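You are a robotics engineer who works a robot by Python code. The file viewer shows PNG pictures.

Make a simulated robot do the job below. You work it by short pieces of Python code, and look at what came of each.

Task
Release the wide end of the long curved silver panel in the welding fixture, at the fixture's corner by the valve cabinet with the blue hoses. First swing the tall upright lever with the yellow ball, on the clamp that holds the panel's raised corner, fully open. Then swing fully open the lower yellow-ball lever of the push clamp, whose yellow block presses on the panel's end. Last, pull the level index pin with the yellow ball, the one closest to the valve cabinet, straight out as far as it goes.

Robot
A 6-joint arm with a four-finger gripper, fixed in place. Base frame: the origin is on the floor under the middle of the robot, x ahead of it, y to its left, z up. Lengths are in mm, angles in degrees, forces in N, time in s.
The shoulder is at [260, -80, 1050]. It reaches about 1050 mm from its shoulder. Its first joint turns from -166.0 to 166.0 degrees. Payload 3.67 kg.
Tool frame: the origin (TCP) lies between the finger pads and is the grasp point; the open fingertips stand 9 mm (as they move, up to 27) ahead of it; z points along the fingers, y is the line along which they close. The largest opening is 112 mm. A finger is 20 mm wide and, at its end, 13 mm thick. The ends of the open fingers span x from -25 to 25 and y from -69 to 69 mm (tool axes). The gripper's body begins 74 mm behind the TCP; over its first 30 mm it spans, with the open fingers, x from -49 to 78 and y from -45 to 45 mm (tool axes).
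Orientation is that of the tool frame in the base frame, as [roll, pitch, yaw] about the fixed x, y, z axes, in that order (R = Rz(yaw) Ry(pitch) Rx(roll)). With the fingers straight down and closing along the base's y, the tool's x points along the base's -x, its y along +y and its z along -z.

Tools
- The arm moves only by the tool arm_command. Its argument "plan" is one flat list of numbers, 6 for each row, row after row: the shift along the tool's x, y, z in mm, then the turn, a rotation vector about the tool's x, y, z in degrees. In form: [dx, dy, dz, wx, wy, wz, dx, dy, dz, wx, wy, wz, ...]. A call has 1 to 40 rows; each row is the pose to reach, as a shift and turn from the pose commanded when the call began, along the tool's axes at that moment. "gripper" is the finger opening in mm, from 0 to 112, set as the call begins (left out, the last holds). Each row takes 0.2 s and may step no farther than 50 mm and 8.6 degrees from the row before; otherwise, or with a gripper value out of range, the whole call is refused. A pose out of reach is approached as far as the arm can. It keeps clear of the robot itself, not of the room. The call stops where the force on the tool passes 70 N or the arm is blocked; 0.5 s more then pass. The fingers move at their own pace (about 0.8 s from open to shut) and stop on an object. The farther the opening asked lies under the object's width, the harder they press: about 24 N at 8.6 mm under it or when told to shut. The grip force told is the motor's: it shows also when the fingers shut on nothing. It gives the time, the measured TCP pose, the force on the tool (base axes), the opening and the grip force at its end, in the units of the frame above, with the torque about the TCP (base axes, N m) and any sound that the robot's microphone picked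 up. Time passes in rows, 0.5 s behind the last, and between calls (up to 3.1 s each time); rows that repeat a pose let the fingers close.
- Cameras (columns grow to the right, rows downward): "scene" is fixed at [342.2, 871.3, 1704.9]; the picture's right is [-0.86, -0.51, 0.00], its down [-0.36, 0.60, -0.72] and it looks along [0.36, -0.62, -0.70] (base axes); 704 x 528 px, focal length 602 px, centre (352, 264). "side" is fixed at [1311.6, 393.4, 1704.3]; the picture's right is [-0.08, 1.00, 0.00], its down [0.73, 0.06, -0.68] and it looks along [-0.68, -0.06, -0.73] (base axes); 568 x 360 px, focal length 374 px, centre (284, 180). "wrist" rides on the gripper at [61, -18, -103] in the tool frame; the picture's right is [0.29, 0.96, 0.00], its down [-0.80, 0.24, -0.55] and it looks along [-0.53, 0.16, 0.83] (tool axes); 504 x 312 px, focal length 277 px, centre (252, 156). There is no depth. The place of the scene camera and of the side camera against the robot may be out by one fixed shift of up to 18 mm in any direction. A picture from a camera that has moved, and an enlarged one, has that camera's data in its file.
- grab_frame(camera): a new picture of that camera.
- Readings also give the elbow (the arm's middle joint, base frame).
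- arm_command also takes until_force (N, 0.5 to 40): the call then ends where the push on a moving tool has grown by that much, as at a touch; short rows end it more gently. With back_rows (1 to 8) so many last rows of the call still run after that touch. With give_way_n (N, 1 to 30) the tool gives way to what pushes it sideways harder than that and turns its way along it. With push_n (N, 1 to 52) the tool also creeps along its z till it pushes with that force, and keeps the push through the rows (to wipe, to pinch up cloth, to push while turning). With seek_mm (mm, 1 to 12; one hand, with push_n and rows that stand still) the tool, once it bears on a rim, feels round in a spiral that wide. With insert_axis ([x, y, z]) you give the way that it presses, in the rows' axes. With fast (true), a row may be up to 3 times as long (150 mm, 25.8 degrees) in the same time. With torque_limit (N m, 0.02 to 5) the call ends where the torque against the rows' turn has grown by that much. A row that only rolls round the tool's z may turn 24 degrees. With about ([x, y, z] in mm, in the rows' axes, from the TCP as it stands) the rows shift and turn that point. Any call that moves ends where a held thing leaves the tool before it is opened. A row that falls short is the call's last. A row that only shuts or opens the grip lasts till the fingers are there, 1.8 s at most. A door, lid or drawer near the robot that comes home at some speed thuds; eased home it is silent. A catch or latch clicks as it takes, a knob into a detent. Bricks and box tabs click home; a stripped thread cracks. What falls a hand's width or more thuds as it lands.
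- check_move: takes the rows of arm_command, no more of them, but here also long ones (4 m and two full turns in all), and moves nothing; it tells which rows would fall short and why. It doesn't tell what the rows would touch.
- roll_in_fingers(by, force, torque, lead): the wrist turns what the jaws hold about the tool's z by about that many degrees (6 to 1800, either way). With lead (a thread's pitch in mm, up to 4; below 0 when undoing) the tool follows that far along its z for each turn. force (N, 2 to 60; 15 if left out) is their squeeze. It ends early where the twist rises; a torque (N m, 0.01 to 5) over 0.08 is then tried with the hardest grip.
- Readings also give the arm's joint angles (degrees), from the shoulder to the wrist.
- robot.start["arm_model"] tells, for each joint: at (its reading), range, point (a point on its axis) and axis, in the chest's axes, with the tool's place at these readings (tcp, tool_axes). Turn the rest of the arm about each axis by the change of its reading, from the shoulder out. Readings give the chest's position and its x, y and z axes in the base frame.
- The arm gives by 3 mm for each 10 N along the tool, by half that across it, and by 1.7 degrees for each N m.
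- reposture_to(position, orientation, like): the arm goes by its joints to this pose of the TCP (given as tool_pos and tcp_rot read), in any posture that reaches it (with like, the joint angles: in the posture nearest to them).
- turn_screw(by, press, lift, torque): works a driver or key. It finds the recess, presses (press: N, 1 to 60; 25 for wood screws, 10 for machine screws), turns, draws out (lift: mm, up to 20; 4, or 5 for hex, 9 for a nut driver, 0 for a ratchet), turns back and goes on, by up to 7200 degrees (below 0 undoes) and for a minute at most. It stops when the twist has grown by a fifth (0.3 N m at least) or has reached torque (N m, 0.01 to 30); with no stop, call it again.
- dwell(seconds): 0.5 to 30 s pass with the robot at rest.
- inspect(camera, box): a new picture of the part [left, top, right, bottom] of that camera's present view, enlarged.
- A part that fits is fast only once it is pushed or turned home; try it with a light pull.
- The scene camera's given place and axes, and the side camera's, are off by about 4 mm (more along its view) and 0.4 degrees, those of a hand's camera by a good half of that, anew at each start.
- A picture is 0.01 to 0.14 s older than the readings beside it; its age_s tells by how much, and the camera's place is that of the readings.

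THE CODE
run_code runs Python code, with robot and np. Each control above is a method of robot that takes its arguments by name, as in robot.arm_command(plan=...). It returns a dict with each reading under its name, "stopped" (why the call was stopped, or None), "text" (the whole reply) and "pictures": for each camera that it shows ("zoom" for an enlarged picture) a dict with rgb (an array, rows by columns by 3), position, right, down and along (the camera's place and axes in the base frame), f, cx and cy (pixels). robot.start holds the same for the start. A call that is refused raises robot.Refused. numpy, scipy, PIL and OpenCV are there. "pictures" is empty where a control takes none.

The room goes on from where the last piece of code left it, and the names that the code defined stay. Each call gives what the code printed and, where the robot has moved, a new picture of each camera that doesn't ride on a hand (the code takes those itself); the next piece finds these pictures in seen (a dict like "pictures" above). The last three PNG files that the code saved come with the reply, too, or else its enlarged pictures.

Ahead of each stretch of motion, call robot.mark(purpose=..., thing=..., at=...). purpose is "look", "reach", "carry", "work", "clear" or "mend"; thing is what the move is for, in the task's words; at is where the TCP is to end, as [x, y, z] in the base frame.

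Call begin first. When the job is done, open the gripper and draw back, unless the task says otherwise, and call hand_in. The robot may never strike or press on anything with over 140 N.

Request:
begin()

```text
The code runs in /workdir/runs/start0.
time: 0.0
tool_pos: [510.3, 5.2, 1311.2]
tcp_rot: [179.9, -0.1, -180.0]
contact_force: [-0.2, 0.5, -0.4]
torque: [0.03, 0.01, 0.01]
opening: 111.8
finger_force: 0.1
joint angles: [-34.3, -20.9, 0.0, 103.4, 0.0, 97.5, 34.3]
elbow: [166.5, -143.3, 1456.9]
chest position: [261.5, 1.0, 1048.8]
chest axes: [[1.0, 0.0, -0.0011], [0.0, 1.0, 0.0003], [0.0011, -0.0003, 1.0]]
at 0 s; pictures: scene, side
```

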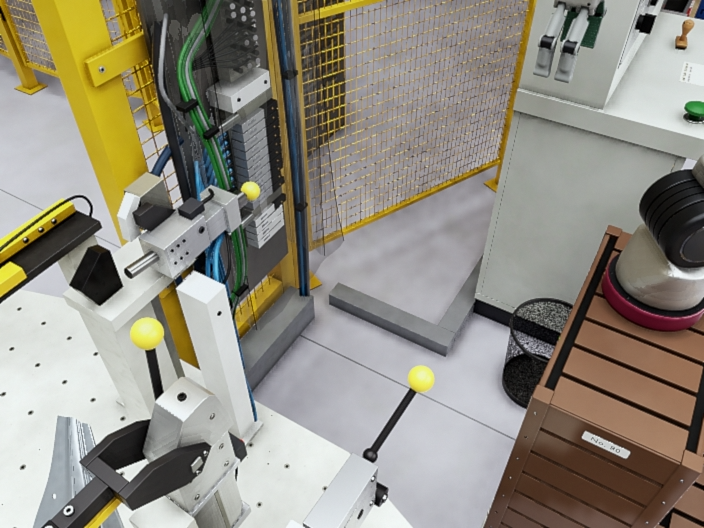

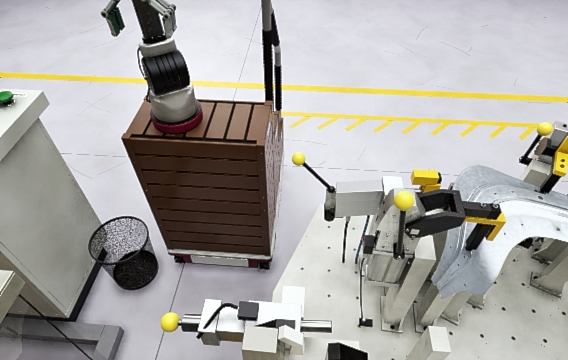

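```python
import numpy as np, json
from PIL import Image
print(robot.start.keys())
print(robot.start['arm_model'])
for k,p in robot.start['pictures'].items():
    print(k,{a:b for a,b in p.items() if a!='rgb'})
w=robot.grab_frame(camera='wrist')
print(w['text'])
def sv(p,name,s=1):
    im=Image.fromarray(p['rgb'])
    if s!=1: im=im.resize((im.width*s,im.height*s),Image.LANCZOS)
    im.save(name)
sv(w['pictures']['wrist'],'w0.png',2)
sv(robot.start['pictures']['scene'],'s0.png',2)
sv(robot.start['pictures']['side'],'d0.png',3)
```

```text
dict_keys(['stopped', 'text', 'time', 'tool_pos', 'tcp_rot', 'contact_force', 'torque', 'opening', 'finger_force', 'joint angles', 'elbow', 'chest position', 'chest axes', 'pictures', 'arm_model'])
{'at': [-34.25, -20.89, 0.0, 103.42, -0.01, 97.47, 34.25], 'range': [[-164.0, 164.0], [-84.0, 118.0], [0.0, 0.0], [2.0, 147.0], [-164.0, 164.0], [-115.0, 115.0], [-172.0, 172.0]], 'point': [[-1.0, -79.7, -148.9], [-1.2, -79.7, 1.1], [-38.8, -105.2, 119.9], [-95.7, -143.6, 411.4], [-1.5, -79.3, 466.8], [246.9, 6.3, 500.4], [247.0, 6.3, 430.4]], 'axis': [[0.0011, -0.0003, -1.0], [-0.5629, 0.8266, -0.0009], [0.0, 0.0, 0.0], [-0.5629, 0.8266, -0.0009], [0.8194, 0.5581, 0.1308], [-0.5628, 0.8266, -0.0011], [0.0012, -0.0005, -1.0]], 'slides': [False, False, False, False, False, False, False], 'tcp': [247.2, 6.2, 263.9], 'tool_axes': [[-1.0, 0.0, -0.0012], [0.0, 1.0, -0.0005], [0.0012, -0.0005, -1.0]]}
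scene {'position': array([ 342.2,  871.3, 1704.9]), 'right': array([-0.8604, -0.5097,  0.    ]), 'down': array([-0.356 ,  0.601 , -0.7156]), 'along': array([ 0.3647, -0.6157, -0.6985]), 'f': 602.3, 'cx': 352.0, 'cy': 264.0, 'age_s': 0.131}
wrist {'position': array([ 449.4,  -12.8, 1415.2]), 'right': array([-2.862e-01,  9.582e-01,  3.000e-04]), 'down': array([0.7987, 0.2383, 0.5526]), 'along': array([ 0.5294,  0.1584, -0.8334]), 'f': 276.8, 'cx': 252.0, 'cy': 156.0, 'age_s': 0.114}
side {'position': array([1311.6,  393.4, 1704.3]), 'right': array([-0.0805,  0.9968,  0.    ]), 'down': array([ 0.7265,  0.0587, -0.6847]), 'along': array([-0.6825, -0.0551, -0.7288]), 'f': 374.4, 'cx': 284.0, 'cy': 180.0, 'age_s': 0.12}
taken
at 0 s; pictures: w0.png, s0.png, d0.png
```

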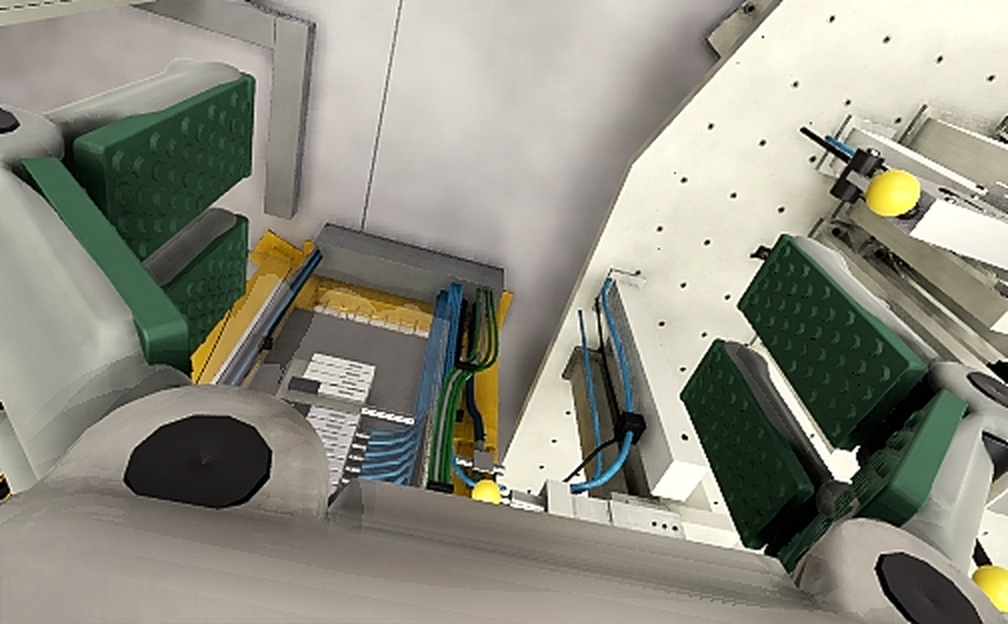

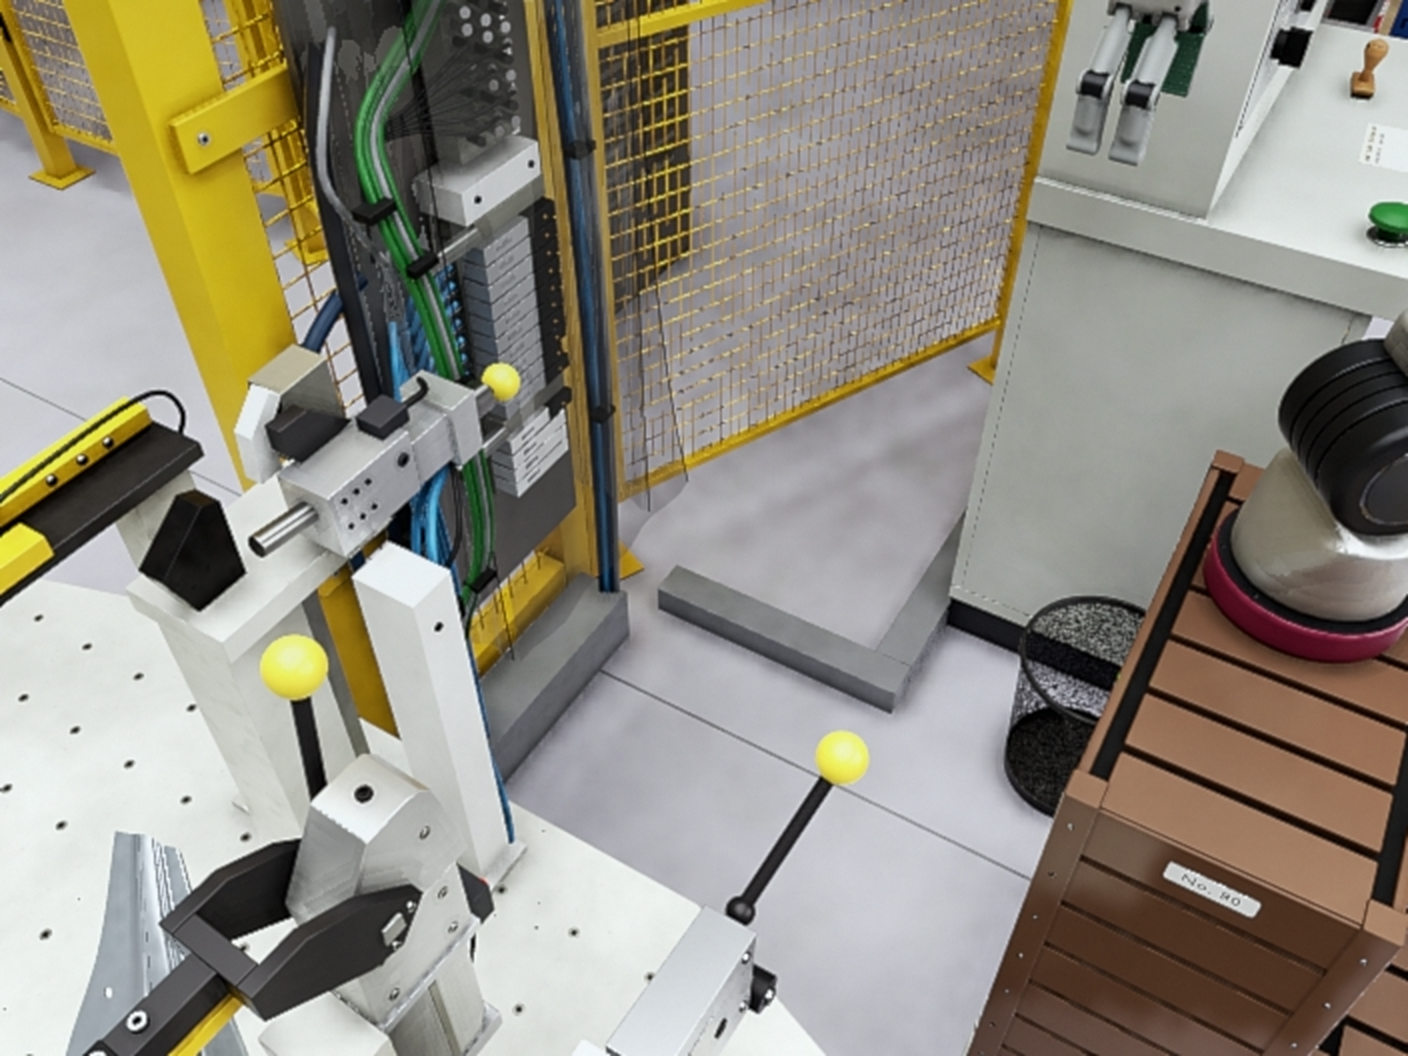

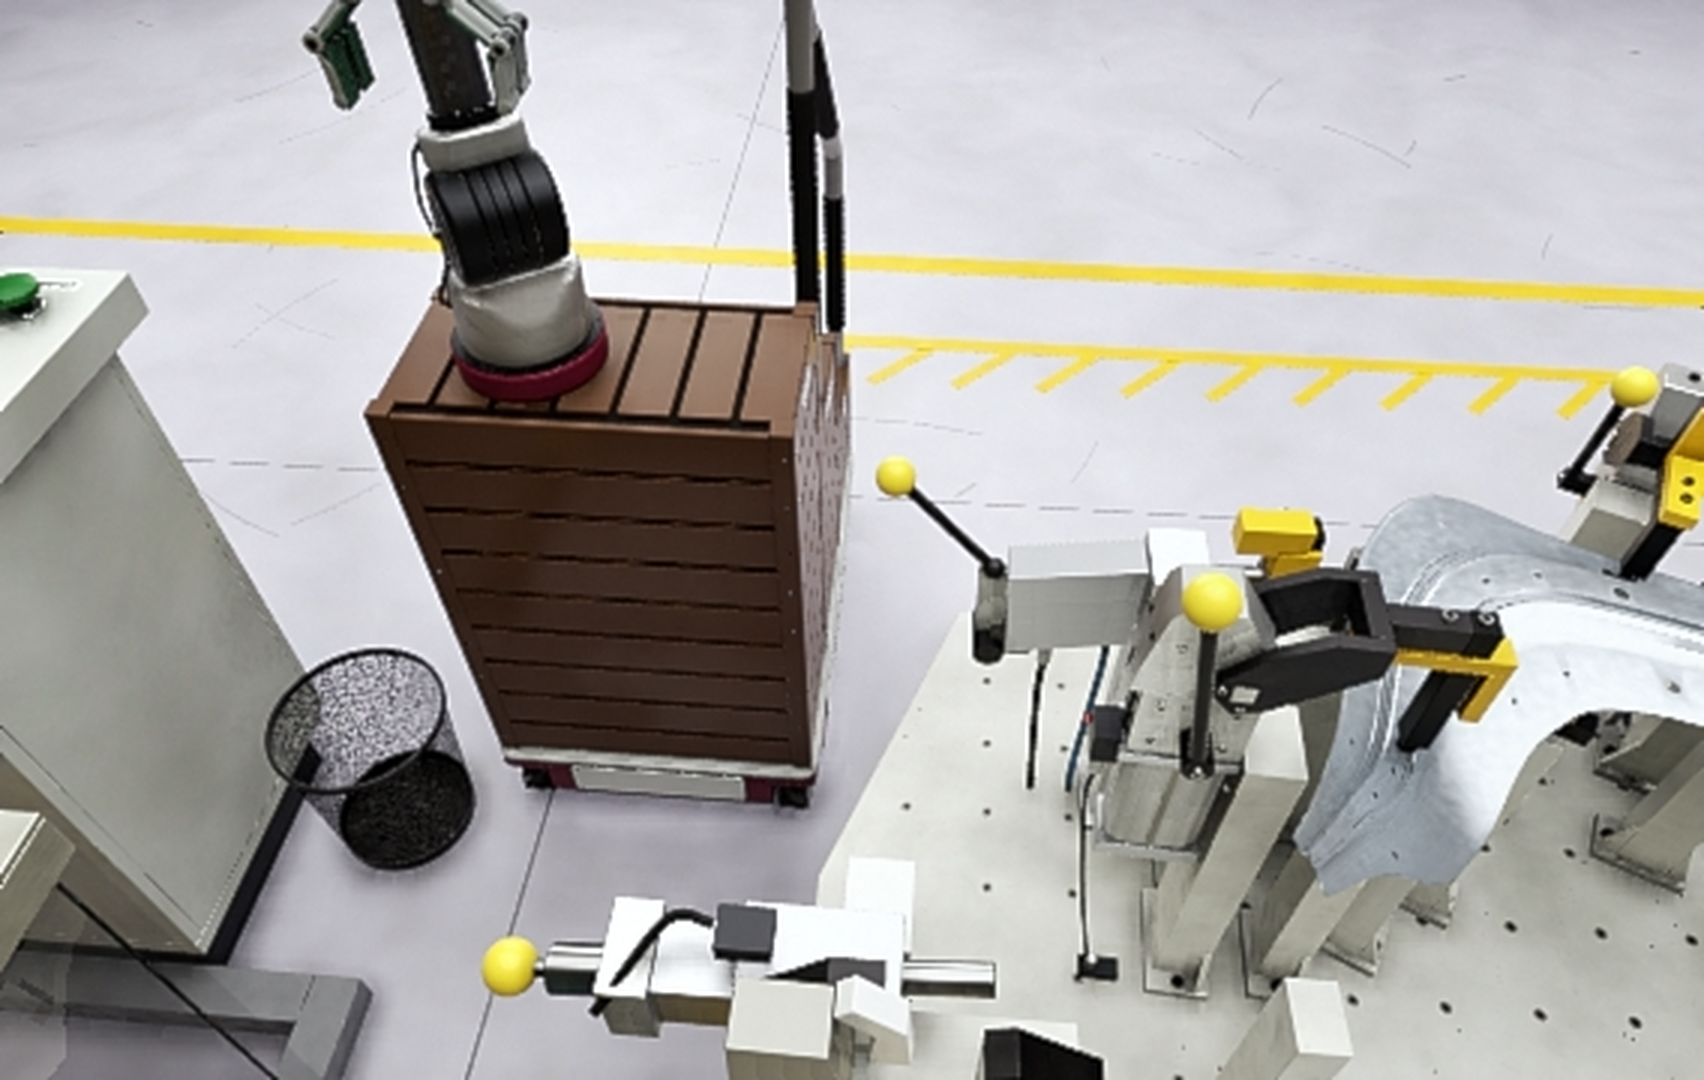

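```python
Z={}
def zoom(cam,box,name):
    r=robot.inspect(camera=cam,box=box)
    p=r['pictures']['zoom']
    Z[name]=p
    Image.fromarray(p['rgb']).save(name+'.png')
    print(name,p['rgb'].shape,{a:b for a,b in p.items() if a!='rgb'})
    return p
zoom('scene',[40,300,280,528],'sA')
zoom('side',[350,170,510,300],'dA')
zoom('side',[280,135,400,240],'dB')
```

```text
sA (528, 704, 3) {'position': array([ 342.2,  871.3, 1704.9]), 'right': array([-0.8604, -0.5097,  0.    ]), 'down': array([-0.356 ,  0.601 , -0.7156]), 'along': array([ 0.3647, -0.6157, -0.6985]), 'f': 1394.7, 'cx': 796.6, 'cy': -83.4, 'age_s': 0.131}
dA (360, 568, 3) {'position': array([1311.6,  393.4, 1704.3]), 'right': array([-0.0805,  0.9968,  0.    ]), 'down': array([ 0.7265,  0.0587, -0.6847]), 'along': array([-0.6825, -0.0551, -0.7288]), 'f': 1036.9, 'cx': -120.3, 'cy': 27.7, 'age_s': 0.12}
dB (360, 568, 3) {'position': array([1311.6,  393.4, 1704.3]), 'right': array([-0.0805,  0.9968,  0.    ]), 'down': array([ 0.7265,  0.0587, -0.6847]), 'along': array([-0.6825, -0.0551, -0.7288]), 'f': 1283.7, 'cx': 92.0, 'cy': 154.3, 'age_s': 0.12}
at 0 s; pictures: sA.png, dA.png, dB.png
```

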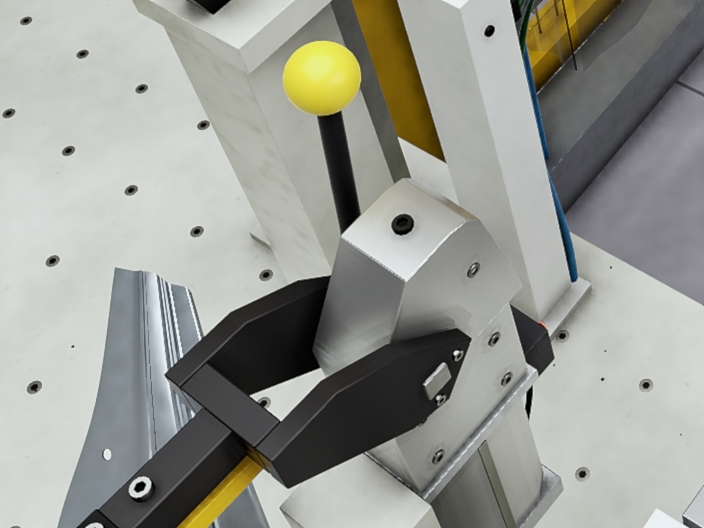

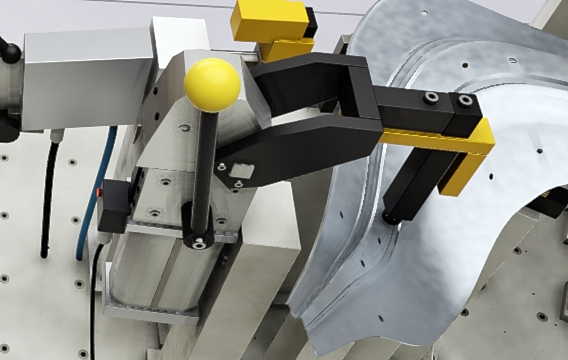

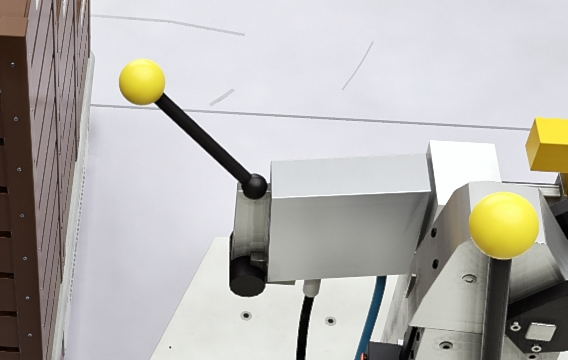

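```python
zoom('scene',[290,350,470,528],'sB')
zoom('scene',[110,160,280,300],'sC')
zoom('side',[150,275,350,360],'dC')
```

```text
sB (528, 704, 3) {'position': array([ 342.2,  871.3, 1704.9]), 'right': array([-0.8604, -0.5097,  0.    ]), 'down': array([-0.356 ,  0.601 , -0.7156]), 'along': array([ 0.3647, -0.6157, -0.6985]), 'f': 1786.5, 'cx': 268.9, 'cy': -255.1, 'age_s': 0.131}
sC (528, 704, 3) {'position': array([ 342.2,  871.3, 1704.9]), 'right': array([-0.8604, -0.5097,  0.    ]), 'down': array([-0.356 ,  0.601 , -0.7156]), 'along': array([ 0.3647, -0.6157, -0.6985]), 'f': 2271.3, 'cx': 944.1, 'cy': 392.2, 'age_s': 0.131}
dC (360, 568, 3) {'position': array([1311.6,  393.4, 1704.3]), 'right': array([-0.0805,  0.9968,  0.    ]), 'down': array([ 0.7265,  0.0587, -0.6847]), 'along': array([-0.6825, -0.0551, -0.7288]), 'f': 1063.4, 'cx': 380.6, 'cy': -151.2, 'age_s': 0.12}
at 0 s; pictures: sB.png, sC.png, dC.png
```

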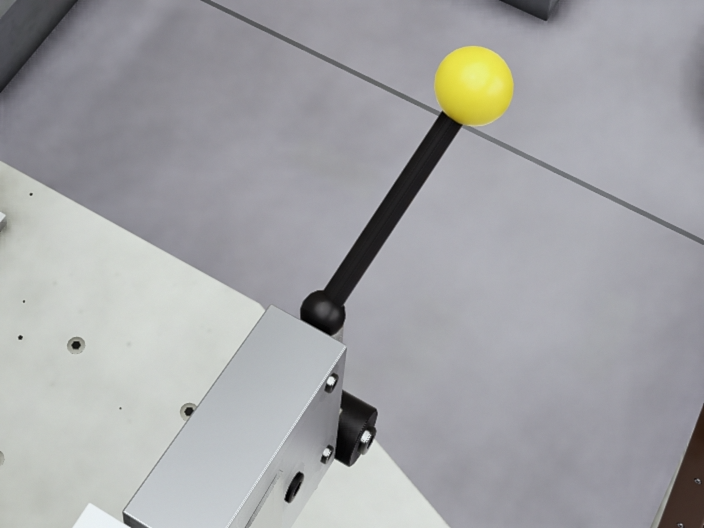

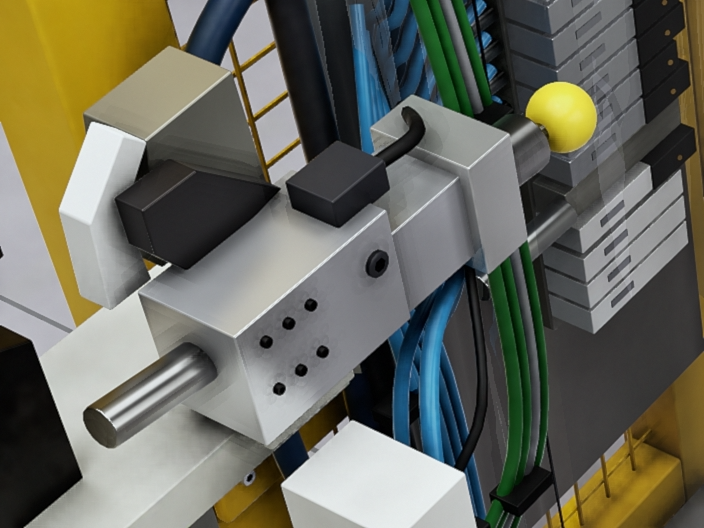

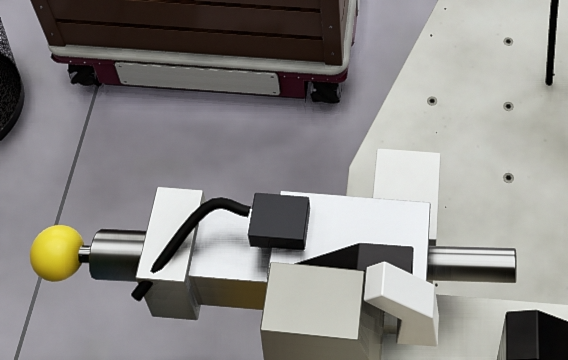

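```python
import cv2
def ray(p,u,v):
    d=np.array(p['along'])+np.array(p['right'])*(u-p['cx'])/p['f']+np.array(p['down'])*(v-p['cy'])/p['f']
    return np.array(p['position'],float),d/np.linalg.norm(d)
def tri(*obs):
    A=np.zeros((3,3));b=np.zeros(3);rs=[ray(*o) for o in obs]
    for o,d in rs:
        M=np.eye(3)-np.outer(d,d);A+=M;b+=M@o
    x=np.linalg.solve(A,b)
    return x,[round(float(np.linalg.norm(np.cross(x-o,d))),1) for o,d in rs]
def proj(p,x):
    q=np.array(x)-p['position'];z=q@p['along']
    return np.array([p['cx']+p['f']*(q@p['right'])/z,p['cy']+p['f']*(q@p['down'])/z])
def ball(p,u,v,R=60):
    rgb=p['rgb'].astype(int)
    m=((rgb[...,0]-rgb[...,2]>55)&(rgb[...,1]-rgb[...,2]>45)&(rgb[...,1]>0.78*rgb[...,0])).astype(np.uint8)
    yy,xx=np.mgrid[:m.shape[0],:m.shape[1]]
    m[(xx-u)**2+(yy-v)**2>R*R]=0
    cs,_=cv2.findContours(m,cv2.RETR_EXTERNAL,cv2.CHAIN_APPROX_NONE)
    c=max(cs,key=cv2.contourArea)
    c=cv2.convexHull(c)[:,0,:].astype(float)+0.5
    ds=np.array([ray(p,*q)[1] for q in c])
    n=np.linalg.lstsq(ds,np.ones(len(ds)),rcond=None)[0]
    ca=1/np.linalg.norm(n);n*=ca
    ang=np.arccos(ca)+0.4/p['f']
    uv=proj(p,p['position']+n*1000)
    return uv,ang
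B={}
for nm,o in {'A':[('sA',322,77,45),('dA',212,85,33)],'B':[('sB',474,85,48),('dB',142,82,30)],'C':[('sC',561,117,42),('dC',57,252,34)]}.items():
    obs=[];angs=[]
    for z,u,v,R in o:
        uv,a=ball(Z[z],u,v,R);obs.append((Z[z],*uv));angs.append(a)
    x,e=tri(*obs);B[nm]=x
    print(nm,x.round(1),e,[ (np.round(ob[1:],1),round(2*np.sin(a)*np.linalg.norm(x-ob[0]['position']),1)) for ob,a in zip(obs,angs)])
print('B elbow',tri((Z['sB'],323,311),(Z['dB'],254,186)))
print('B box corner +x,-y',tri((Z['sB'],272,306),(Z['dB'],271,197)))
print('B box corner -x,-y',tri((Z['sB'],347,347),(Z['dB'],271,162)))
print('B box corner +x,+y',tri((Z['sB'],123,513),(Z['dB'],430,191)))
print('pin tip',tri((Z['sC'],100,426),(Z['dC'],516,265)))
print('pin box corner -x,+y',tri((Z['sC'],237,337),(Z['dC'],430,202)))
print('pin box corner -x,-y',tri((Z['sC'],386,209),(Z['dC'],281,191)))
print('pin end box corner',tri((Z['sC'],511,134),(Z['dC'],157,187)))
print('pin end box corner',tri((Z['sC'],470,167),(Z['dC'],203,190)))
```

```text
A [ 802.8  595.  1122. ] [2.2, 2.2] [(array([322.3,  77.7]), np.float64(40.1)), (array([212.3,  84.8]), np.float64(40.2))]
B [520.7 370.8 954.8] [1.9, 1.9] [(array([473.9,  85.7]), np.float64(39.8)), (array([142.3,  81.7]), np.float64(39.6))]
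C [1020.1  135.9  954.8] [2.9, 2.9] [(array([561.4, 116.8]), np.float64(38.2)), (array([ 57.2, 252.3]), np.float64(37.4))]
B elbow (array([548.58345461, 472.75160931, 862.92393045]), [2.5, 2.5])
B box corner +x,-y (array([569.43076166, 487.10958856, 872.42527253]), [1.6, 1.6])
B box corner -x,-y (array([526.68138778, 487.31379125, 871.47996295]), [2.2, 2.2])
B box corner +x,+y (array([570.35844829, 618.38296419, 893.20893025]), [1.9, 1.9])
pin tip (array([1020.60242285,  457.94418725,  997.64855554]), [3.0, 3.0])
pin box corner -x,+y (array([ 990.29322874,  398.35746752, 1017.32953257]), [3.1, 3.1])
pin box corner -x,-y (array([ 990.89405447,  297.00935101, 1018.06337155]), [3.0, 3.0])
pin end box corner (array([ 988.50476308,  208.71367345, 1004.31940484]), [3.0, 3.0])
pin end box corner (array([ 988.46133649,  241.03115907, 1005.4357596 ]), [3.3, 3.3])
at 0 s; pictures: none, as the robot has not moved
```

```python
def zoom2(cam,box,name,s=2):
    p=zoom(cam,box,name)
    im=Image.fromarray(p['rgb']);im.resize((im.width*s,im.height*s),Image.LANCZOS).save(name+'.png')
    return p
zoom2('side',[355,205,450,265],'dA2')
zoom2('side',[290,170,385,230],'dB2')
zoom2('scene',[320,440,437,528],'sB2')
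```

```text
dA2 (360, 568, 3) {'position': array([1311.6,  393.4, 1704.3]), 'right': array([-0.0805,  0.9968,  0.    ]), 'down': array([ 0.7265,  0.0587, -0.6847]), 'along': array([-0.6825, -0.0551, -0.7288]), 'f': 2238.6, 'cx': -424.5, 'cy': -148.8, 'age_s': 0.12}
dB2 (360, 568, 3) {'position': array([1311.6,  393.4, 1704.3]), 'right': array([-0.0805,  0.9968,  0.    ]), 'down': array([ 0.7265,  0.0587, -0.6847]), 'along': array([-0.6825, -0.0551, -0.7288]), 'f': 2238.6, 'cx': -35.9, 'cy': 60.4, 'age_s': 0.12}
sB2 (528, 704, 3) {'position': array([ 342.2,  871.3, 1704.9]), 'right': array([-0.8604, -0.5097,  0.    ]), 'down': array([-0.356 ,  0.601 , -0.7156]), 'along': array([ 0.3647, -0.6157, -0.6985]), 'f': 3613.5, 'cx': 193.0, 'cy': -1056.0, 'age_s': 0.131}
at 0 s; pictures: dA2.png, dB2.png, sB2.png
```

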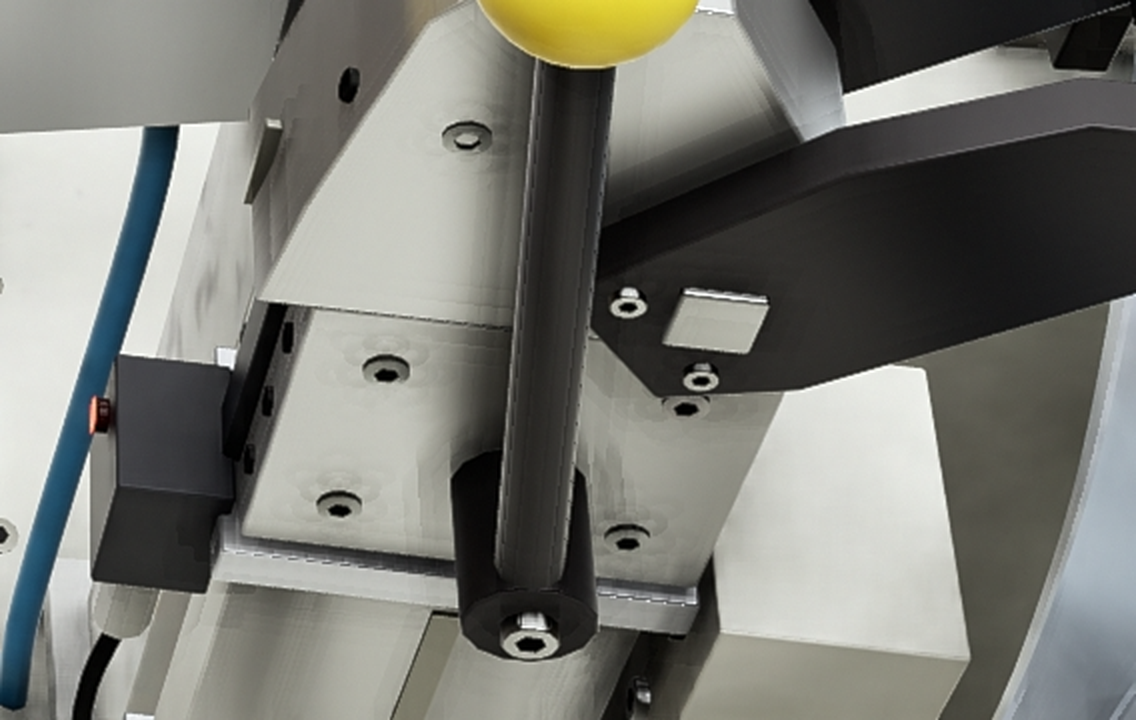

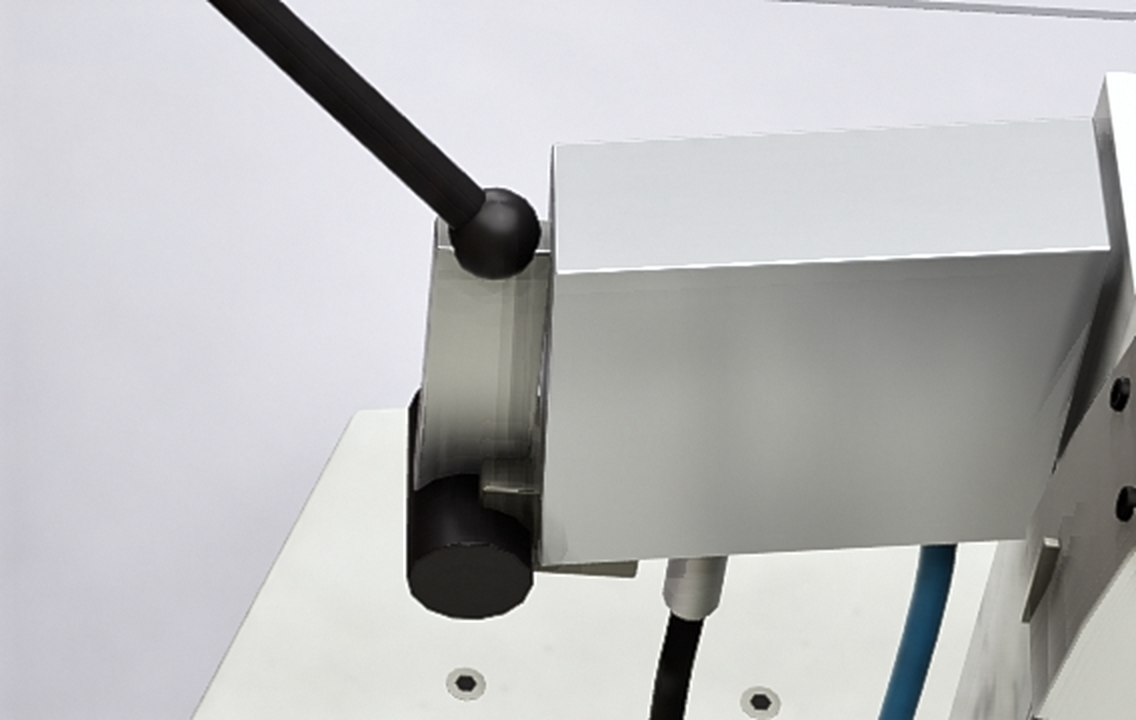

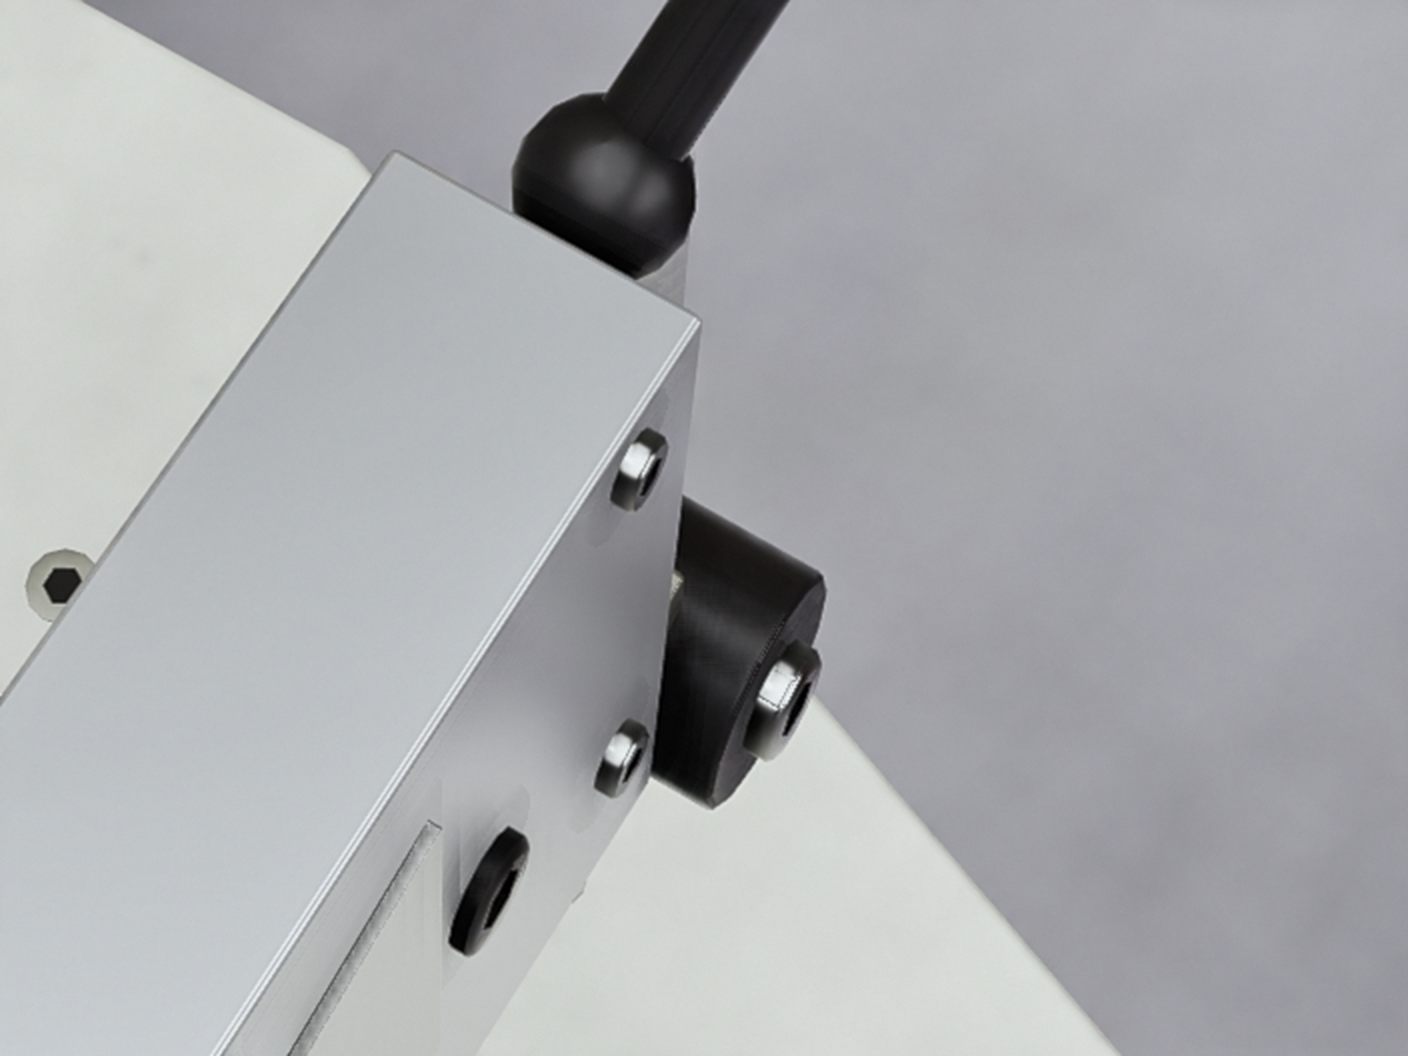

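```python
def axis_line(o1,o2,ax=np.array([1.,0,0])):
    (a,d),(b,e)=ray(*o1),ray(*o2)
    s=np.linalg.solve(np.stack([d,-e,ax],1),b-a)
    return a+s[0]*d,b+s[1]*e
print('hubB',axis_line((Z['dB2'],235,290),(Z['sB2'],384,346)))
def plane(p,a,b):
    o,d=ray(p,*a);_,e=ray(p,*b);n=np.cross(d,e);return o,n/np.linalg.norm(n)
o1,n1=plane(Z['sA'],(330,115),(350,222))
o,d=ray(Z['dA2'],265,286)
t=((o1-o)@n1)/(d@n1);print('rod A base',o+t*d)
# hub face
o,d=ray(Z['dA2'],265,311)
for x in (790,800,810,820): print(x,o+(x-o[0])/d[0]*d)
# square shafts on each side
print('square',axis_line((Z['dA2'],359,162),(Z['sA'],436,381)))
zoom2('wrist',[400,60,504,130],'wB')
zoom2('wrist',[200,215,304,280],'wC')
zoom2('wrist',[430,260,504,312],'wA')
```

```text
hubB (array([586.12788595, 477.42542715, 765.9094306 ]), array([516.40423982, 477.42542715, 765.9094306 ]))
rod A base [781.87326765 639.76360531 898.00810512]
790 [790.         640.12345842 891.68884639]
800 [800.         635.39333077 907.26804796]
810 [810.         630.66320312 922.84724952]
820 [820.         625.93307546 938.42645109]
square (array([783.38861149, 654.92479598, 990.6789647 ]), array([699.48524868, 654.92479598, 990.6789647 ]))
wB (312, 504, 3) {'position': array([ 449.4,  -12.8, 1415.2]), 'right': array([-2.862e-01,  9.582e-01,  3.000e-04]), 'down': array([0.7987, 0.2383, 0.5526]), 'along': array([ 0.5294,  0.1584, -0.8334]), 'f': 1233.6, 'cx': -619.2, 'cy': 427.9, 'age_s': 0.114}
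wC (312, 504, 3) {'position': array([ 449.4,  -12.8, 1415.2]), 'right': array([-2.862e-01,  9.582e-01,  3.000e-04]), 'down': array([0.7987, 0.2383, 0.5526]), 'along': array([ 0.5294,  0.1584, -0.8334]), 'f': 1328.5, 'cx': 252.0, 'cy': -283.2, 'age_s': 0.114}
wA (312, 504, 3) {'position': array([ 449.4,  -12.8, 1415.2]), 'right': array([-2.862e-01,  9.582e-01,  3.000e-04]), 'down': array([0.7987, 0.2383, 0.5526]), 'along': array([ 0.5294,  0.1584, -0.8334]), 'f': 1660.7, 'cx': -1008.0, 'cy': -624.0, 'age_s': 0.114}
at 0 s; pictures: wB.png, wC.png, wA.png
```

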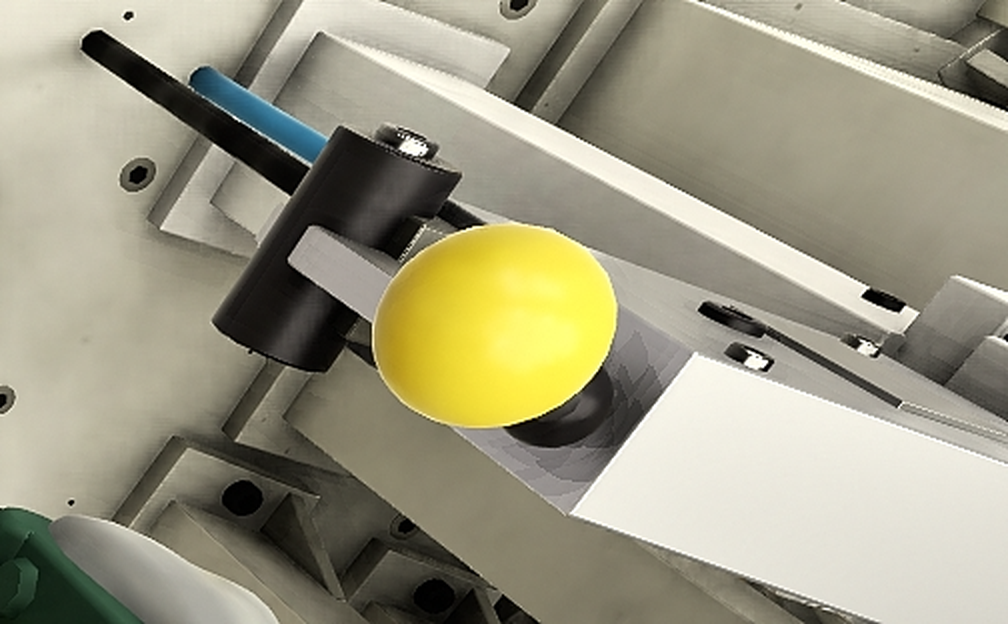

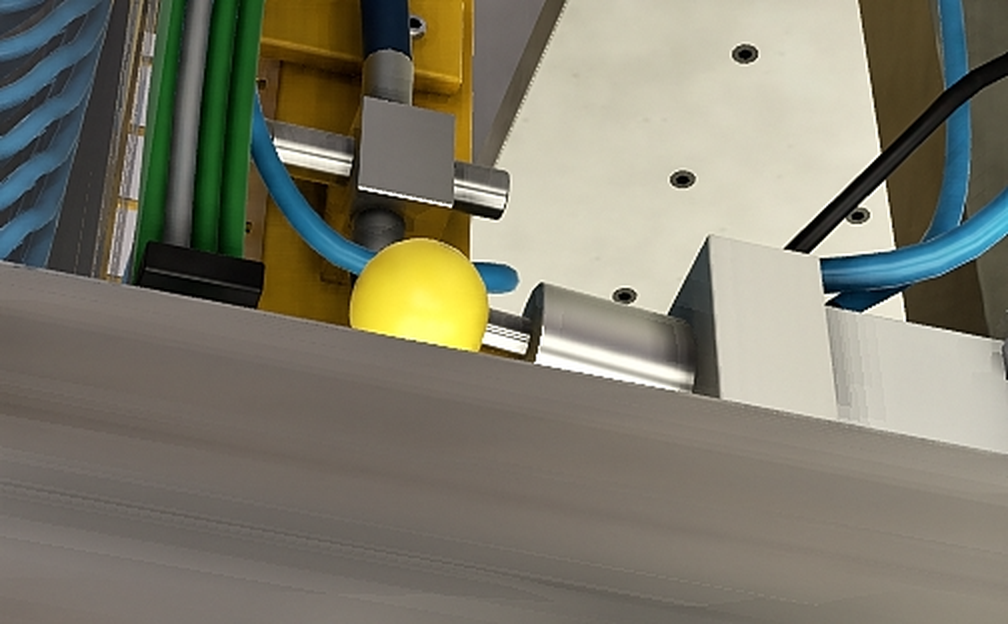

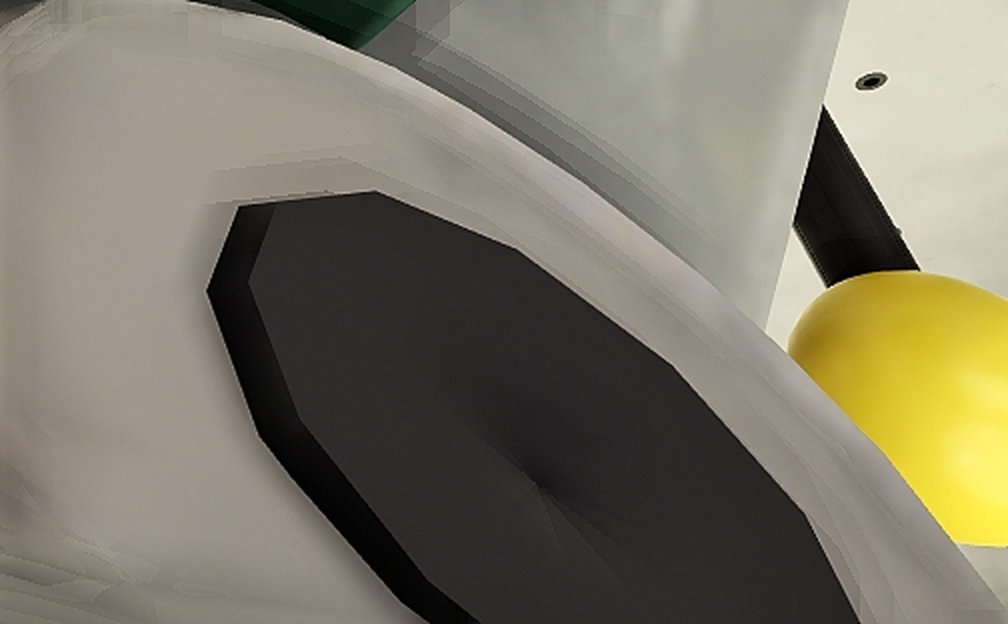

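```python
for a,b in [((467,137),(473,270)),((385,370),(493,339)),((339,505),(506,378)),((627,538),(437,456))]:
    print([q.round(1) for q in axis_line((Z['dA2'],a[0]/2,a[1]/2),(Z['sA'],*b))])
def atx(p,u,v,x):
    o,d=ray(p,u,v);return o+(x-o[0])/d[0]*d
for x in (765,768,771): print('hub base',atx(Z['dA2'],519/2,489/2,x))
def ballpts(p,pts):
    ds=np.array([ray(p,*q)[1] for q in pts])
    n=np.linalg.lstsq(ds,np.ones(len(ds)),rcond=None)[0]
    ca=1/np.linalg.norm(n);n*=ca
    return n,np.arccos(ca)
uv,a=ball(Z['wB'],247,162,80);o,d=ray(Z['wB'],*uv)
print('B wrist',o+d*20/np.sin(a), 'miss',(o+d*((B['B']-o)@d)-B['B']))
n,a=ballpts(Z['wC'],np.array([(350,305),(358,272),(380,250),(418,238),(455,249),(478,274),(488,308),(481,345),(353,325)])/2)
print('C wrist',o+n*19/np.sin(a),o+n*20/np.sin(a),'miss',(o+n*((B['C']-o)@n)-B['C']))
n,a=ballpts(Z['wA'],np.array([(788,345),(800,312),(830,286),(870,273),(920,271),(965,283),(1005,302),(960,544),(1005,546)])/2)
print('A wrist',o+n*20/np.sin(a),'miss',(o+n*((B['A']-o)@n)-B['A']))
print('hubB wrist', [(q.round(1)) for q in axis_line((Z['wB'],398/2,150/2),(Z['dB2'],235,290))])
```

```text
[array([ 765.1,  602.8, 1020.6]), array([ 711. ,  602.8, 1020.6])]
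[array([765.2, 602.7, 943. ]), array([711.9, 602.7, 943. ])]
[array([766.6, 602.3, 895.2]), array([711.2, 602.3, 895.2])]
[array([769.8, 662.2, 895. ]), array([714.9, 662.2, 895. ])]
hub base [765.         638.45254629 903.35224881]
hub base [768.         637.10758171 907.74822988]
hub base [771.         635.76261713 912.14421095]
B wrist [526.18621257 367.44276693 950.95133317] miss [ 5.30731417 -4.34043686 -2.67720999]
C wrist [1034.97061442  137.82423     939.77488399] [1065.79012045  145.75182105  914.75250946] miss [-1.11271259 -2.19821834 -2.06694327]
A wrist [ 812.34142463  597.65487507 1114.04553834] miss [ 4.98016664 -5.02406    -4.18208363]
hubB wrist [array([524.8, 479.5, 742.8]), array([568.3, 479.5, 742.8])]
at 0 s; pictures: none, as the robot has not moved
```

```python
S0=robot.start['pictures']['scene'];D0=robot.start['pictures']['side'];W0=w['pictures']['wrist']
print('post',tri((Z['sC'],462,472),(Z['dC'],378,150)),tri((Z['sC'],405,520),(Z['dC'],440,154)))
print('post',tri((S0,449/2,570/2),(D0,850/3,858/3)),tri((S0,412/2,606/2),(D0,915/3,862/3)))
print('ped +x+y',tri((S0,1076/2,772/2),(D0,792/3,436/3)))
print('ped +x-y',tri((S0,1216/2,452/2),(D0,366/3,414/3)))
print('plate corner',tri((Z['sB2'],346/2,147/2),(W0,633/2,161/2)))
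print('yellow block',tri((Z['dA'],243,9),(Z['dA'],243,9.5)) if 0 else '')
print('clampA top screw', [atx(Z['sA'],403,224,738)])
print('valve', tri((S0,520/2,495/2),(W0,375/2,367/2)))
print('cab base', tri((S0,627/2,592/2),(W0,326/2,225/2)))
from scipy.spatial.transform import Rotation as Rot
from scipy.optimize import least_squares
M=robot.start['arm_model'];CP=np.array(robot.start['chest position']);CA=np.array(robot.start['chest axes']).T
idx=[0,1,3,4,5,6]
def fk(q):
    R=np.eye(3);t=np.zeros(3);pts=[]
    for i in range(7):
        p=np.array(M['point'][i]);pts.append(CP+CA@(R@p+t))
        if i==2: continue
        a=np.array(M['axis'][i]);a=a/np.linalg.norm(a)
        Ri=Rot.from_rotvec(a*np.radians(q[i]-M['at'][i])).as_matrix()
        t=R@(p-Ri@p)+t;R=R@Ri
    return CP+CA@(R@np.array(M['tcp'])+t),CA@R@np.array(M['tool_axes']).T,np.array(pts)
def ik(p,R,q0):
    def f(x):
        q=np.zeros(7);q[idx]=x;pp,RR,_=fk(q)
        return np.r_[pp-p,300*Rot.from_matrix(RR@R.T).as_rotvec()]
    s=least_squares(f,np.array(q0)[idx]);q=np.zeros(7);q[idx]=s.x
    return q,np.linalg.norm(s.fun)
print(fk(robot.start['joint angles']))
```

```text
post (array([912.31930296, 356.61202365, 934.47436126]), [3.0, 3.0]) (array([912.44206052, 401.49629287, 940.18569184]), [7.3, 7.3])
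post (array([911.99340124, 356.70905052, 934.72623676]), [3.6, 3.6]) (array([911.84568043, 405.58569449, 934.84751956]), [2.9, 2.9])
ped +x+y (array([372.47577452, 242.96218042, 875.45966884]), [10.5, 10.5])
ped +x-y (array([ 370.38302343, -243.8266752 ,  865.00929276]), [2.3, 2.3])
plate corner (array([689.86947018, 295.99471976, 456.32956068]), [1.8, 1.8])
yellow block 
clampA top screw [array([ 738.        ,  617.38874942, 1064.3314625 ])]
valve (array([1189.20536514,  -58.0662286 ,  565.19252298]), [1.8, 1.8])
cab base (array([1148.35223343, -268.00601394,  170.93301916]), [25.1, 25.1])
(array([ 508.7960074 ,    7.30592364, 1312.59058852]), array([[-1.00000132e+00, -2.32491630e-05,  2.63484390e-06],
       [-2.23193138e-05,  1.00000017e+00, -5.69332528e-05],
       [-2.63355419e-06, -5.69333066e-05, -1.00000149e+00]]), array([[ 260.33621   ,  -78.65533   ,  899.87719   ],
       [ 260.30124928,  -78.70036053, 1049.87741   ],
       [ 222.83709559, -104.28037776, 1168.70320428],
       [ 166.24932076, -142.84586584, 1460.24232675],
       [ 260.43018769,  -78.49658262, 1515.61772874],
       [ 508.77921522,    7.30112403, 1549.09095302],
       [ 508.79536832,    7.33215302, 1479.09084483]]))
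at 0 s; pictures: none, as the robot has not moved
```

```python
def Rlev(th,up=True,psi=0):
    t=np.radians(th);z=np.array([0,np.sin(t),-np.cos(t)]);x=np.array([0,np.cos(t),np.sin(t)])*(1 if up else -1)
    return Rot.from_euler('z',psi,degrees=True).as_matrix()@np.stack([x,np.cross(z,x),z],1)
sh=np.array([5,-4,-3.5])
A0=B['A']+sh;B0=B['B']+sh;C0=B['C']+sh
PA=np.array([A0[0],636,908])+sh*[0,1,1];PB=np.array([B0[0],477.4,765.9])+sh*[0,1,1]
def arc(P,r,a):
    a=np.radians(a);return P+r*np.array([0,-np.sin(a),np.cos(a)])
def polar(P,X): d=X-P;return np.hypot(d[1],d[2]),np.degrees(np.arctan2(-d[1],d[2]))
print(polar(PA,A0),polar(PB,B0))
np.set_printoptions(suppress=True,precision=1,linewidth=150)
q0=np.array(robot.start['joint angles'])
from scipy.spatial.transform import Slerp
def follow(poses,q,n=8,pr=True):
    p,R,_=fk(q)
    for (p1,R1,nm) in poses:
        sl=Slerp([0,1],Rot.from_matrix([R,R1]))
        for s in np.linspace(0,1,n+1)[1:]:
            q,e=ik(p+(p1-p)*s,sl(s).as_matrix(),q)
        p,R=p1,R1
        pts=fk(q)[2]
        if pr: print(nm,p1,q[idx],round(e,1),'elb',pts[3],'wr',pts[5])
    return q
for up in (True,False):
    print('up',up)
    rA=polar(PA,A0)[0];rB=polar(PB,B0)[0]
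    poses=[(A0-100*Rlev(52)[:,2],Rlev(52,up),'preA'),(A0,Rlev(52,up),'A')]
    poses+=[(arc(PA,rA,a),Rlev(t,up),'A%d'%a) for a,t in [(45,60),(90,70),(135,80)]]
    poses+=[(B0,Rlev(25,up),'B')]+[(arc(PB,rB,a),Rlev(t,up),'B%d'%a) for a,t in [(60,35),(90,45),(135,55)]]
    follow(poses,q0)
```

```text
(np.float64(217.88896576893256), np.float64(10.838486024852696)) (np.float64(216.94684683291914), np.float64(29.434007770569934))
up True
preA [ 807.8  512.2 1180.1] [-40.6  40.1  52.1  45.1  57.6 116. ] 0.0 elb [ 490.9  118.7 1348.6] wr [ 807.8  325.8 1325.6]
A [ 807.8  591.  1118.5] [-45.4  50.6  41.9  43.1  54.  119.9] 0.0 elb [ 508.4  172.8 1287.7] wr [ 807.8  404.6 1264.1]
A45 [ 807.8  477.9 1058.6] [-34.9  41.5  70.6  68.7  49.6  85.5] 0.0 elb [ 515.3   99.4 1340.8] wr [ 807.8  273.1 1176.8]
A90 [807.8 414.1 904.5] [-25.9  53.4  81.4  93.2  57.8  49. ] 0.0 elb [ 587.7   80.6 1270.8] wr [807.8 191.9 985.4]
A135 [807.8 477.9 750.4] [-28.8  77.5  64.1 107.   64.5  37.1] 0.0 elb [ 630.7  124.8 1102.4] wr [807.8 245.  791.5]
B [525.7 366.8 951.3] [-60.3  18.6 118.6  31.2  23.8 123.6] 0.0 elb [ 346.2   71.7 1438.9] wr [ 525.7  266.8 1165.7]
B60 [525.7 285.5 870.9] [-41.   25.1 129.7  88.7  25.7  48.1] 0.0 elb [ 423.2   62.9 1417. ] wr [ 525.7  149.9 1064.6]
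B90 [525.7 256.5 762.4] [-26.5  47.8 133.3 117.5  45.5  -1.3] 0.0 elb [ 565.3   73.4 1305.2] wr [525.7  89.2 929.7]
B135 [525.7 320.  609. ] [-30.6  76.4 114.8 126.5  61.2 -11.1] 0.0 elb [ 623.   136.2 1110.4] wr [525.7 126.3 744.7]
up False
preA [ 807.8  512.2 1180.1] [-40.6  40.1  52.1  45.1  57.6 -64. ] 0.0 elb [ 490.9  118.7 1348.6] wr [ 807.8  325.8 1325.6]
A [ 807.8  591.  1118.5] [-45.4  50.6  41.9  43.1  54.  -60.1] 0.0 elb [ 508.3  172.8 1287.8] wr [ 807.8  404.6 1264.1]
A45 [ 807.8  477.9 1058.6] [-34.9  41.5  70.6  68.7  49.6 -94.6] 0.0 elb [ 515.3   99.4 1340.8] wr [ 807.8  273.1 1176.8]
A90 [807.8 414.1 904.5] [ -25.9   53.4   81.4   93.2   57.8 -131. ] 0.0 elb [ 587.7   80.6 1270.8] wr [807.8 191.9 985.4]
A135 [807.8 477.9 750.4] [ -28.8   77.5   64.1  107.    64.5 -142.9] 0.0 elb [ 630.7  124.8 1102.4] wr [807.8 245.  791.5]
B [525.7 366.8 951.3] [-60.3  18.6 118.6  31.2  23.8 -56.4] 0.0 elb [ 346.2   71.7 1438.9] wr [ 525.6  266.8 1165.7]
B60 [525.7 285.5 870.9] [ -41.    25.1  129.7   88.7   25.7 -131.9] 0.0 elb [ 423.2   62.9 1417. ] wr [ 525.6  149.9 1064.6]
B90 [525.7 256.5 762.4] [ -26.5   47.8  133.3  117.5   45.5 -181.4] 0.0 elb [ 565.3   73.4 1305.2] wr [525.6  89.2 929.7]
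B135 [525.7 320.  609. ] [ -30.6   76.4  114.8  126.5   61.3 -191.1] 0.0 elb [ 623.   136.2 1110.4] wr [525.6 126.3 744.7]
at 0 s; pictures: none, as the robot has not moved
```

```python
def meas(r): return np.array(r['tool_pos'],float),Rot.from_euler('xyz',r['tcp_rot'],degrees=True).as_matrix()
cmd=meas(robot.start);last=robot.start
def rows_of(poses,base=None):
    p0,R0=base or cmd;out=[]
    for p,R in poses:
        out+=list(R0.T@(p-p0))+list(np.degrees(Rot.from_matrix(R0.T@R).as_rotvec()))
    return [float(round(v,3)) for v in out]
def go(poses,**kw):
    global cmd,last
    r=robot.arm_command(plan=rows_of(poses),**kw);last=r
    cmd=poses[-1] if not r['stopped'] else meas(r)
    print(r['text']);print('cmd',poses[-1][0])
    return r
def ease(n,acc=0.3):
    t=(np.arange(n)+0.5)/n;v=np.minimum(1,np.minimum(t,1-t)/acc);v=np.sin(v*np.pi/2)
    s=np.cumsum(v);return s/s[-1]
def bez(ctrl,R0,R1,vmax=44,wmax=7.5,nmin=3):
    ctrl=np.array(ctrl,float);ts=np.linspace(0,1,400)
    def b(t):
        c=ctrl.copy()
        while len(c)>1:c=c[:-1]*(1-t)+c[1:]*t
        return c[0]
    P=np.array([b(t) for t in ts]);L=np.r_[0,np.cumsum(np.linalg.norm(np.diff(P,axis=0),axis=1))]
    sl=Slerp([0,1],Rot.from_matrix([R0,R1]));ang=np.degrees(Rot.from_matrix(R0.T@R1).magnitude())
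    for n in range(nmin,41):
        s=ease(n);m=np.diff(np.r_[0,s]).max()
        if m*L[-1]<=vmax and m*ang<=wmax:break
    return [(np.array([np.interp(x*L[-1],L,P[:,k]) for k in range(3)]),sl(min(x,1)).as_matrix()) for x in s]
RA=Rlev(52)
preA=A0-90*RA[:,2]
path=bez([cmd[0],preA-130*RA[:,2],preA],cmd[1],RA)
print(len(path));print(robot.check_move(plan=rows_of(path))['text'])
q=q0
for p,R in path:
    q,e=ik(p,R,q);print(p,q[idx],round(e,1))
```

```text
18
every row is in reach
[ 514.    10.3 1310.5] [-33.5 -20.  102.9   0.7  97.2  34.5] 0.0
[ 524.8   25.3 1308.4] [-33.4 -17.6 101.2   2.4  96.8  37.1] 0.0
[ 541.6   48.9 1304.9] [-33.3 -13.9  98.5   5.1  96.1  41.1] 0.0
[ 563.    79.2 1300.4] [-33.1  -9.3  94.8   8.6  95.3  46.2] 0.0
[ 587.1  113.6 1294.9] [-32.9  -4.3  90.5  12.5  94.4  51.9] 0.0
[ 611.7  149.5 1288.8] [-32.9   0.7  86.   16.5  93.2  57.9] 0.0
[ 636.1  185.5 1282.4] [-32.9   5.4  81.5  20.4  91.8  63.9] 0.0
[ 660.   221.6 1275.4] [-33.   10.   77.1  24.2  90.1  69.9] 0.0
[ 683.4  258.  1267.9] [-33.3  14.5  72.8  27.7  88.   76. ] 0.0
[ 706.2  294.5 1259.7] [-33.8  18.8  68.5  31.1  85.4  82. ] 0.0
[ 728.3  331.4 1250.6] [-34.4  22.9  64.5  34.1  82.4  88.1] 0.0
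[ 749.4  368.5 1240.4] [-35.2  27.   60.6  36.8  78.8  94. ] 0.0
[ 769.1  405.9 1228.7] [-36.2  30.9  57.   39.2  74.7 100. ] 0.0
[ 786.2  442.4 1215.4] [-37.4  34.6  53.9  41.2  70.2 105.6] 0.0
[ 798.7  474.7 1201.3] [-38.7  37.6  51.8  42.7  65.6 110.4] 0.0
[ 805.5  499.6 1187.8] [-39.9  39.7  50.9  43.8  61.4 113.8] 0.0
[ 807.6  515.  1177.7] [-40.8  40.7  51.1  44.7  58.3 115.7] 0.0
[ 807.8  520.1 1173.9] [-41.1  41.   51.3  45.   57.1 116.3] 0.0
at 0 s; pictures: scene, side
```

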